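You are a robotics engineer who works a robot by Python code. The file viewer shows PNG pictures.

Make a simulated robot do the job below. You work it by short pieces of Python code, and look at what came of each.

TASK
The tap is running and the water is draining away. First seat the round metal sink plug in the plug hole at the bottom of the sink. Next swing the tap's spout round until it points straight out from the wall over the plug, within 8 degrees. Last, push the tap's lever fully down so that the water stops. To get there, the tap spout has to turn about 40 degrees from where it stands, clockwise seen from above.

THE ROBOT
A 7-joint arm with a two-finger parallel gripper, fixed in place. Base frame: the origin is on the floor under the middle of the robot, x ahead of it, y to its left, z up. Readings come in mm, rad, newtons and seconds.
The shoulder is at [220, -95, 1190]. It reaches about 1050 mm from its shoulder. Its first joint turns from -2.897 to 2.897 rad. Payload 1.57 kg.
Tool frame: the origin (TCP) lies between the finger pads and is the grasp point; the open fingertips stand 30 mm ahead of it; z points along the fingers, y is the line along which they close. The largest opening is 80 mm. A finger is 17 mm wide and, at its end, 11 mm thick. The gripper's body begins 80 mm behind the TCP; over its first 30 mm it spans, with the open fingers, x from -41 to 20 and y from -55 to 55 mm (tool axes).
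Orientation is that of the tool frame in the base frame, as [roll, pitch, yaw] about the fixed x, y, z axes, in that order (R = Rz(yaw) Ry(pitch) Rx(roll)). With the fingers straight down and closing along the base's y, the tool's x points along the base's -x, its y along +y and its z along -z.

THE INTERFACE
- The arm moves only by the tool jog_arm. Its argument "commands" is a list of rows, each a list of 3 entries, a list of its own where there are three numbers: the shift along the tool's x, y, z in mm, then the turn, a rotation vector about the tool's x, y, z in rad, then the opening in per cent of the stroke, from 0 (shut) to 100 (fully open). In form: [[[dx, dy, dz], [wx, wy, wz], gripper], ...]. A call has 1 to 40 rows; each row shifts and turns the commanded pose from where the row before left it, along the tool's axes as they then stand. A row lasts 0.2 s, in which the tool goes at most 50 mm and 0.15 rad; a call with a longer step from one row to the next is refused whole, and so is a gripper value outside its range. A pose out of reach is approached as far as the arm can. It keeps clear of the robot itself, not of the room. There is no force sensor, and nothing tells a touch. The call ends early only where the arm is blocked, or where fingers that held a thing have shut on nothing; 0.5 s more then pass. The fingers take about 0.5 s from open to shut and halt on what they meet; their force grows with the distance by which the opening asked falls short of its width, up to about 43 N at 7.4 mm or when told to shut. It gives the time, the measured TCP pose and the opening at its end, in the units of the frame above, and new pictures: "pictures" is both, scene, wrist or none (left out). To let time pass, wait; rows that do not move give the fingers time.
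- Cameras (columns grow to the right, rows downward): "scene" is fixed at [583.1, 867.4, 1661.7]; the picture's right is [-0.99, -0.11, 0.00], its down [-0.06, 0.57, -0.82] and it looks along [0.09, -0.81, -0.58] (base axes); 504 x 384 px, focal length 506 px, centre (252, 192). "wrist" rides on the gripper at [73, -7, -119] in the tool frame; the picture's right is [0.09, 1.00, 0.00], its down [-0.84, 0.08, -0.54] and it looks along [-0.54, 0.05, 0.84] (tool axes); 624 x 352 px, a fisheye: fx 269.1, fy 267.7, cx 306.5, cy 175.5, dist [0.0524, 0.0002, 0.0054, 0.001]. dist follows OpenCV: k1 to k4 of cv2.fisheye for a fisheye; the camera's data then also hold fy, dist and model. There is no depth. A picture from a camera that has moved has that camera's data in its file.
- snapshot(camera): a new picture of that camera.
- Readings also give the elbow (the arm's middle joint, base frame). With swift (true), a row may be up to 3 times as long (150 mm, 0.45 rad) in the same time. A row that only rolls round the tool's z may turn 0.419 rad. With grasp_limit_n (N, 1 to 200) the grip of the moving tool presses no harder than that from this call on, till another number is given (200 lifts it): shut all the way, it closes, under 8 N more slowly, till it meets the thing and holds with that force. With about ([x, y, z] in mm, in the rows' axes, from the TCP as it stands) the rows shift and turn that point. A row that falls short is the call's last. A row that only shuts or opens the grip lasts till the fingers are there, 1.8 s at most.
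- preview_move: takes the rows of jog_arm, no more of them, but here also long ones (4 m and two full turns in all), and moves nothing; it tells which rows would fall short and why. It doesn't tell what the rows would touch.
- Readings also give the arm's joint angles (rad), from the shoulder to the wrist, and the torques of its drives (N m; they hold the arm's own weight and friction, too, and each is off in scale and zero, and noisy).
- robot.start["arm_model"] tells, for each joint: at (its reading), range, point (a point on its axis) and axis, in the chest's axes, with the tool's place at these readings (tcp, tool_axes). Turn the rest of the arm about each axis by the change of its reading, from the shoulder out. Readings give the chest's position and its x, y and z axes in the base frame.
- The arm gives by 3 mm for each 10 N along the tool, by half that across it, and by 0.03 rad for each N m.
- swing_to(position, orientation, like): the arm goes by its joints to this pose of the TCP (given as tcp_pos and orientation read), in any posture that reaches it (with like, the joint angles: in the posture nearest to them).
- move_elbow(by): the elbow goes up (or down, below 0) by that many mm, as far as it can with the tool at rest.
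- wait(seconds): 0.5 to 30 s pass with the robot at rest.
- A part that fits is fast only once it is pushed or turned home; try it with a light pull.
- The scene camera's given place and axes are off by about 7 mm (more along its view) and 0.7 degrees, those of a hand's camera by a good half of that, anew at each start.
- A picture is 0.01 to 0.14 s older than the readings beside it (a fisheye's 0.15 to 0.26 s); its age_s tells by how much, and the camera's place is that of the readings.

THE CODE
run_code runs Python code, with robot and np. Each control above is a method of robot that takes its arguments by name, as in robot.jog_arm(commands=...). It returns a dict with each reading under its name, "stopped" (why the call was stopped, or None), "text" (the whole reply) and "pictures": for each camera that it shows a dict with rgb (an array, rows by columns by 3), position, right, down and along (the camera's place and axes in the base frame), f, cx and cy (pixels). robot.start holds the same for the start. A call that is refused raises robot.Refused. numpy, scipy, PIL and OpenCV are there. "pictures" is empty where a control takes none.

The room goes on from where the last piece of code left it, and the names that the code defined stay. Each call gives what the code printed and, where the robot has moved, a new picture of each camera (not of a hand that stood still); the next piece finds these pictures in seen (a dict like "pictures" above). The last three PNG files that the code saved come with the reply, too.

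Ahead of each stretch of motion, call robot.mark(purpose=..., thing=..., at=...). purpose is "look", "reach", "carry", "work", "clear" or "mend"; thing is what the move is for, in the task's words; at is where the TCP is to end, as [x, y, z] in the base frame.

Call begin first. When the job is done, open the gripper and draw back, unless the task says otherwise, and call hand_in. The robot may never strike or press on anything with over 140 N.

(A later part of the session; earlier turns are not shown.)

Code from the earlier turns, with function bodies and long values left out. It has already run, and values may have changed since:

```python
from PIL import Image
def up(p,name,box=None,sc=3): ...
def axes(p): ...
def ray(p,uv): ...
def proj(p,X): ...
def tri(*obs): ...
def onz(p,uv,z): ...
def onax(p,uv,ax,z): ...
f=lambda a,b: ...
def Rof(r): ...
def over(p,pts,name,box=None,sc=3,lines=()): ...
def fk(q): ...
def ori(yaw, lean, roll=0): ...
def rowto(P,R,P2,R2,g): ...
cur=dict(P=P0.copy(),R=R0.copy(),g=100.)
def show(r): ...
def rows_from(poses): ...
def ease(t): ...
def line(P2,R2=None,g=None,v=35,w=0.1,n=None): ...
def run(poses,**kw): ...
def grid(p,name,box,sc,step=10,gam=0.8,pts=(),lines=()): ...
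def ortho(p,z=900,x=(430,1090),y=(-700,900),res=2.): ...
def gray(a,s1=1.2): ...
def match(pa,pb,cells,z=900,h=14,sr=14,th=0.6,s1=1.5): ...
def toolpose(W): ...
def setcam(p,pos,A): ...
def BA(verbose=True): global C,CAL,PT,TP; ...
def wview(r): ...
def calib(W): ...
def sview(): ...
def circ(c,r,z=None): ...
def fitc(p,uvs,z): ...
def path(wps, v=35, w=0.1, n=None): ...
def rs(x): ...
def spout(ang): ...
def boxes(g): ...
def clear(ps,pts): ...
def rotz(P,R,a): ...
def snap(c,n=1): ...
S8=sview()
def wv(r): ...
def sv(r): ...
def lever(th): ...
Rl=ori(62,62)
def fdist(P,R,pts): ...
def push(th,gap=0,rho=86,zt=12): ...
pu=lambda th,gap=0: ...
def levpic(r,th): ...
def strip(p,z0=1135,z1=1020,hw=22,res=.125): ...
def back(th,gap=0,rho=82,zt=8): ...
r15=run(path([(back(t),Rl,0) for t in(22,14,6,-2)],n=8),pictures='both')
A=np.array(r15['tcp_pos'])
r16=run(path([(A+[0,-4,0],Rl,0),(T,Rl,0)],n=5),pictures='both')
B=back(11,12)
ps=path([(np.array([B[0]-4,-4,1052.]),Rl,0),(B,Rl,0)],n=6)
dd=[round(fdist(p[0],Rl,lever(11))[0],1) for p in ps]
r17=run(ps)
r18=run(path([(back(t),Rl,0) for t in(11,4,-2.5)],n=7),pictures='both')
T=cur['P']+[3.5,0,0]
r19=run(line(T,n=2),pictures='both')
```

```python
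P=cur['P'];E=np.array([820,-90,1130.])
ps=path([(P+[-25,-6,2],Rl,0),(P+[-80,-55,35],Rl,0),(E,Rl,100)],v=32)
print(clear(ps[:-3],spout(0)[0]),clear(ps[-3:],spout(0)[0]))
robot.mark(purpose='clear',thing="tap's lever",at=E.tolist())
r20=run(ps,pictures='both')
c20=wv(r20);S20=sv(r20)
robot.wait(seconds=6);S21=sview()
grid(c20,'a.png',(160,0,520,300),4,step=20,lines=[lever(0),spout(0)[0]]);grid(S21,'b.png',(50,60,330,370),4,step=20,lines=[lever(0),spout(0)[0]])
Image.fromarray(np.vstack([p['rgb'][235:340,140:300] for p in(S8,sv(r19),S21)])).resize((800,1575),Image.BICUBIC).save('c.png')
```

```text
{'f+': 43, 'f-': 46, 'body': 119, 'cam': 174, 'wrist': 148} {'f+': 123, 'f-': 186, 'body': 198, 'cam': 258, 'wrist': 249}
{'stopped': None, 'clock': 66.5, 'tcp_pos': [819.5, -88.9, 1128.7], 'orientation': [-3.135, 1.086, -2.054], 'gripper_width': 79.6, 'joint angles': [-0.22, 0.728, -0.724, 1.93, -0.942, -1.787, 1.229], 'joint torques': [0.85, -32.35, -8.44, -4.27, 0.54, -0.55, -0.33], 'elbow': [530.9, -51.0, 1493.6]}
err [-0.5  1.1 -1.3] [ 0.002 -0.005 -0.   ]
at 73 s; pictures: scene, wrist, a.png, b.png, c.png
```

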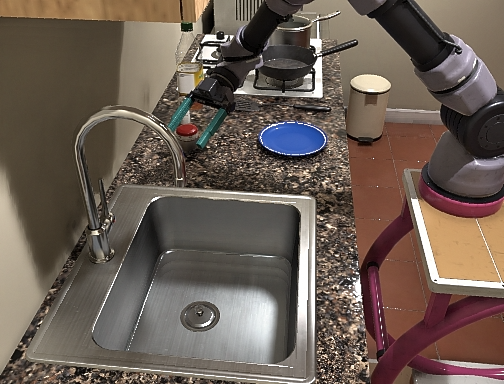

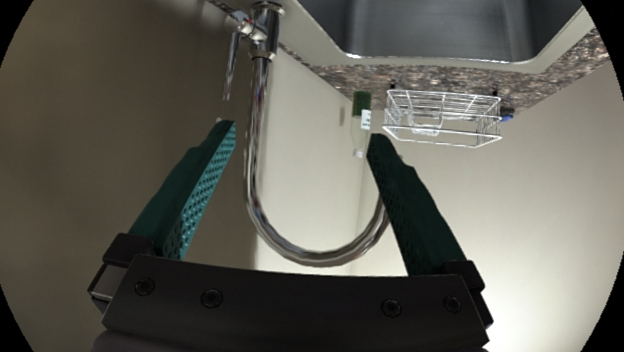

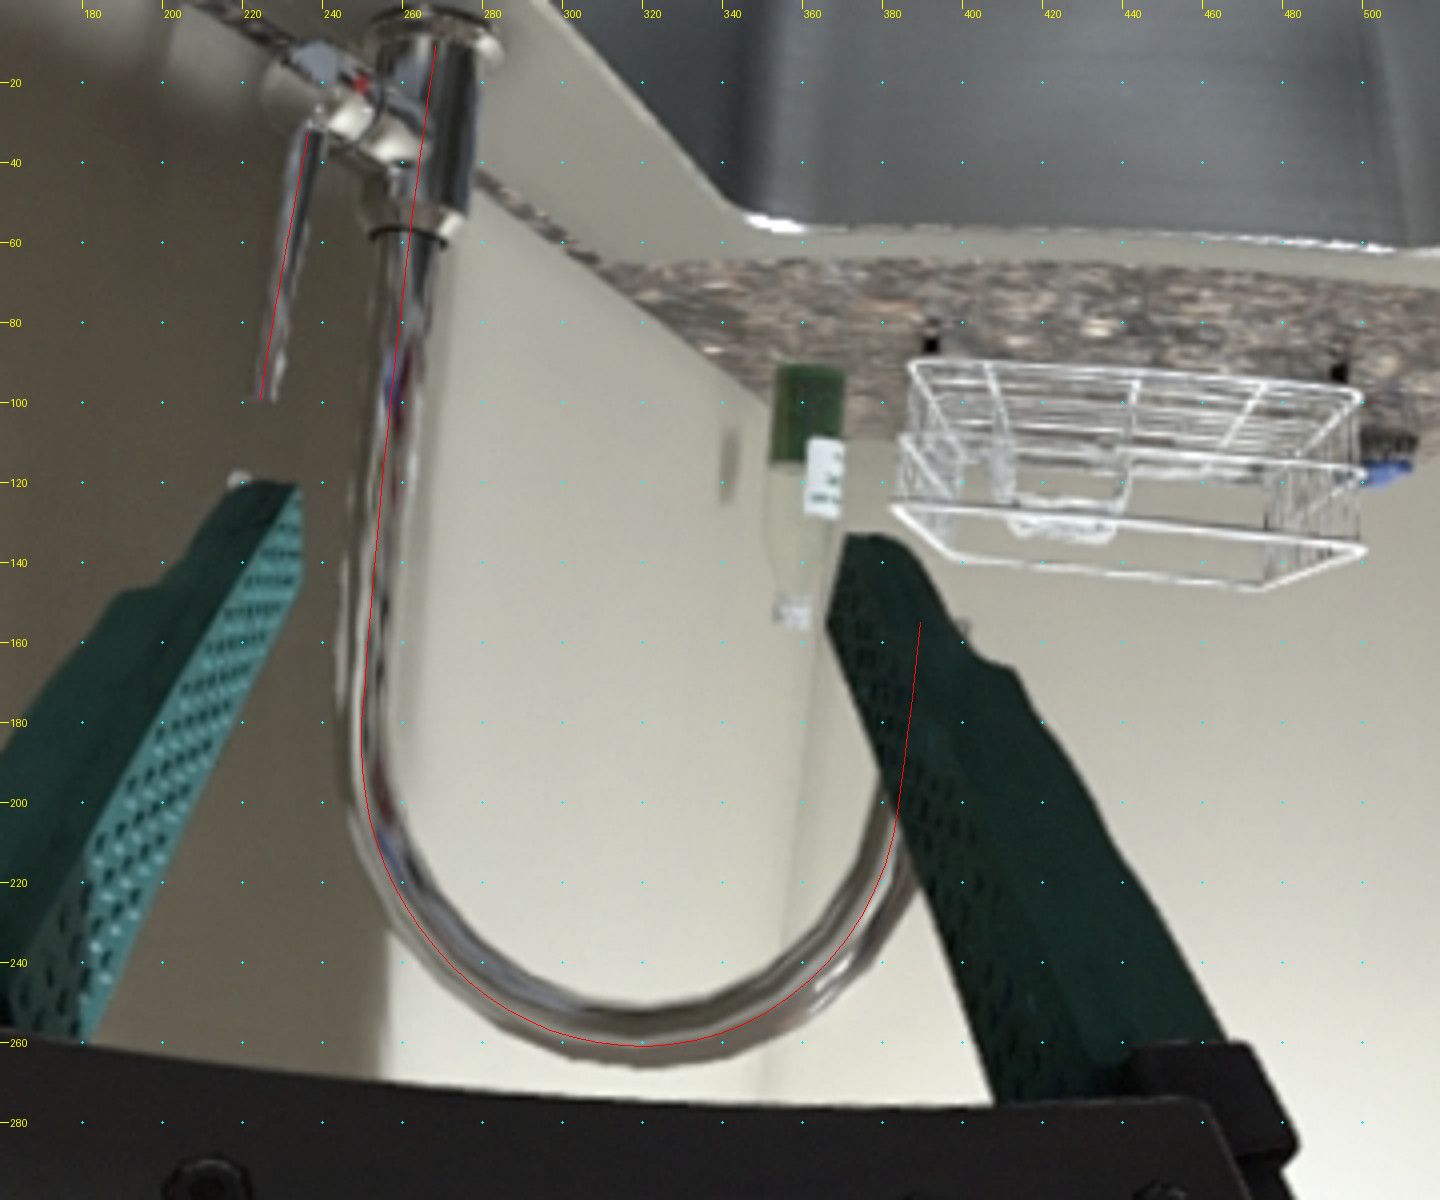

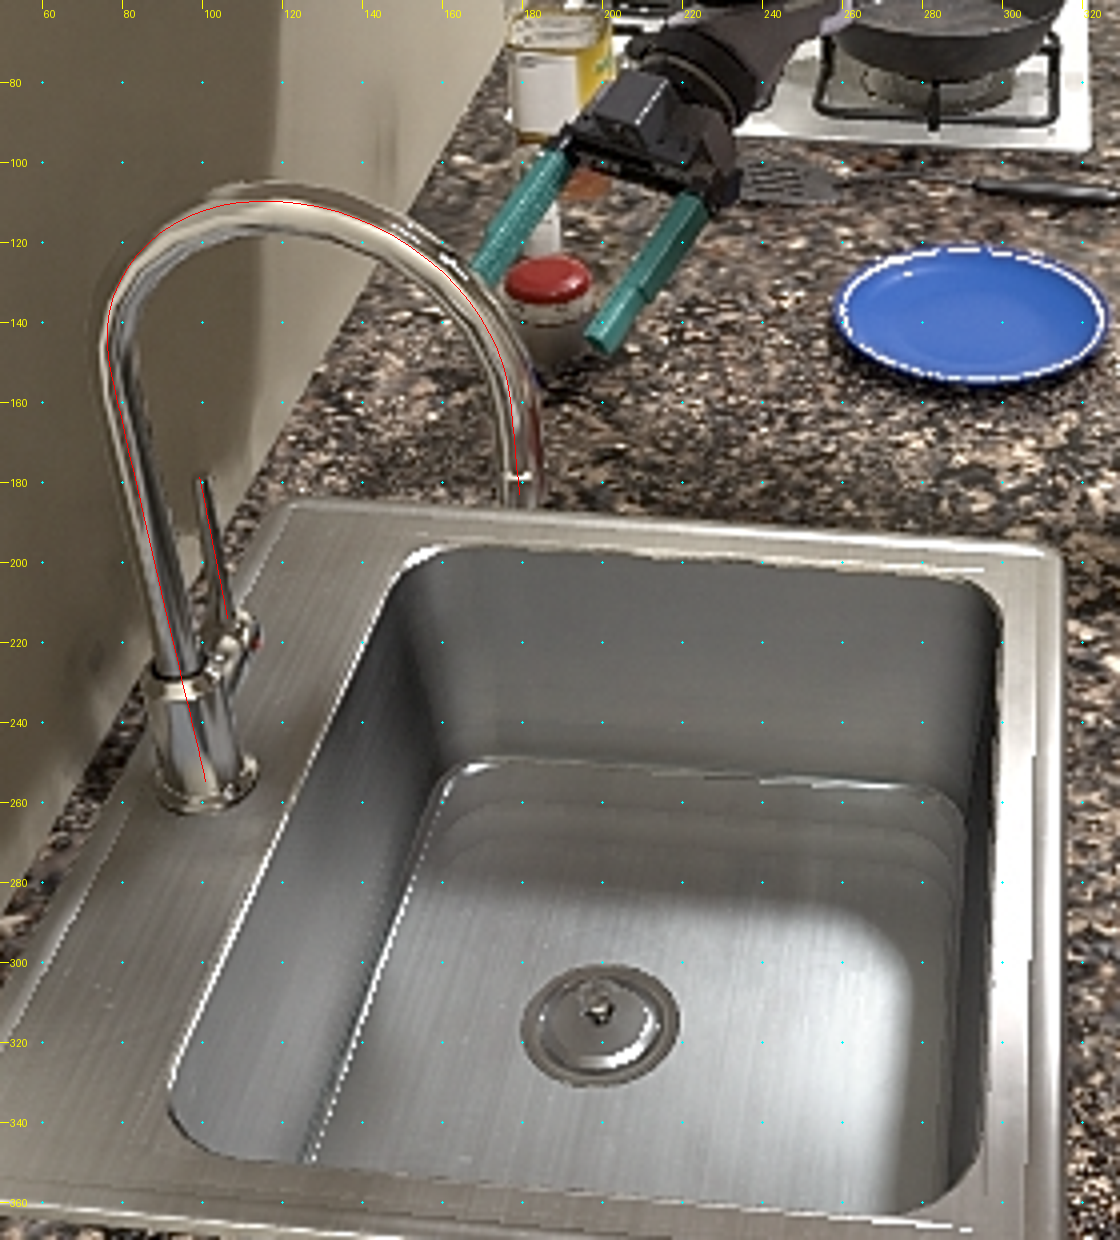

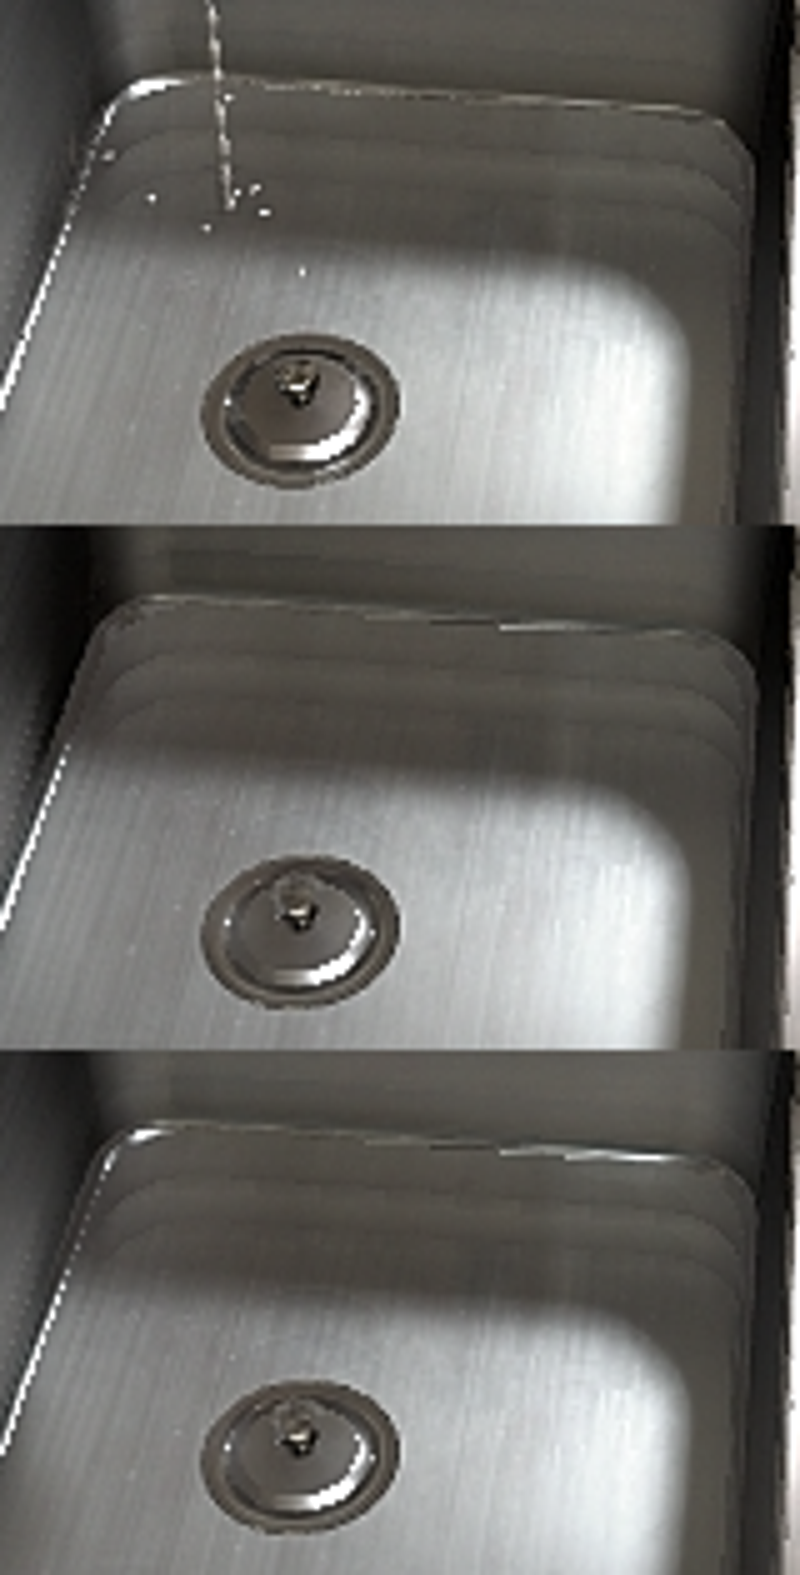

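Request:
hand_in()

```text
Handed in.
```

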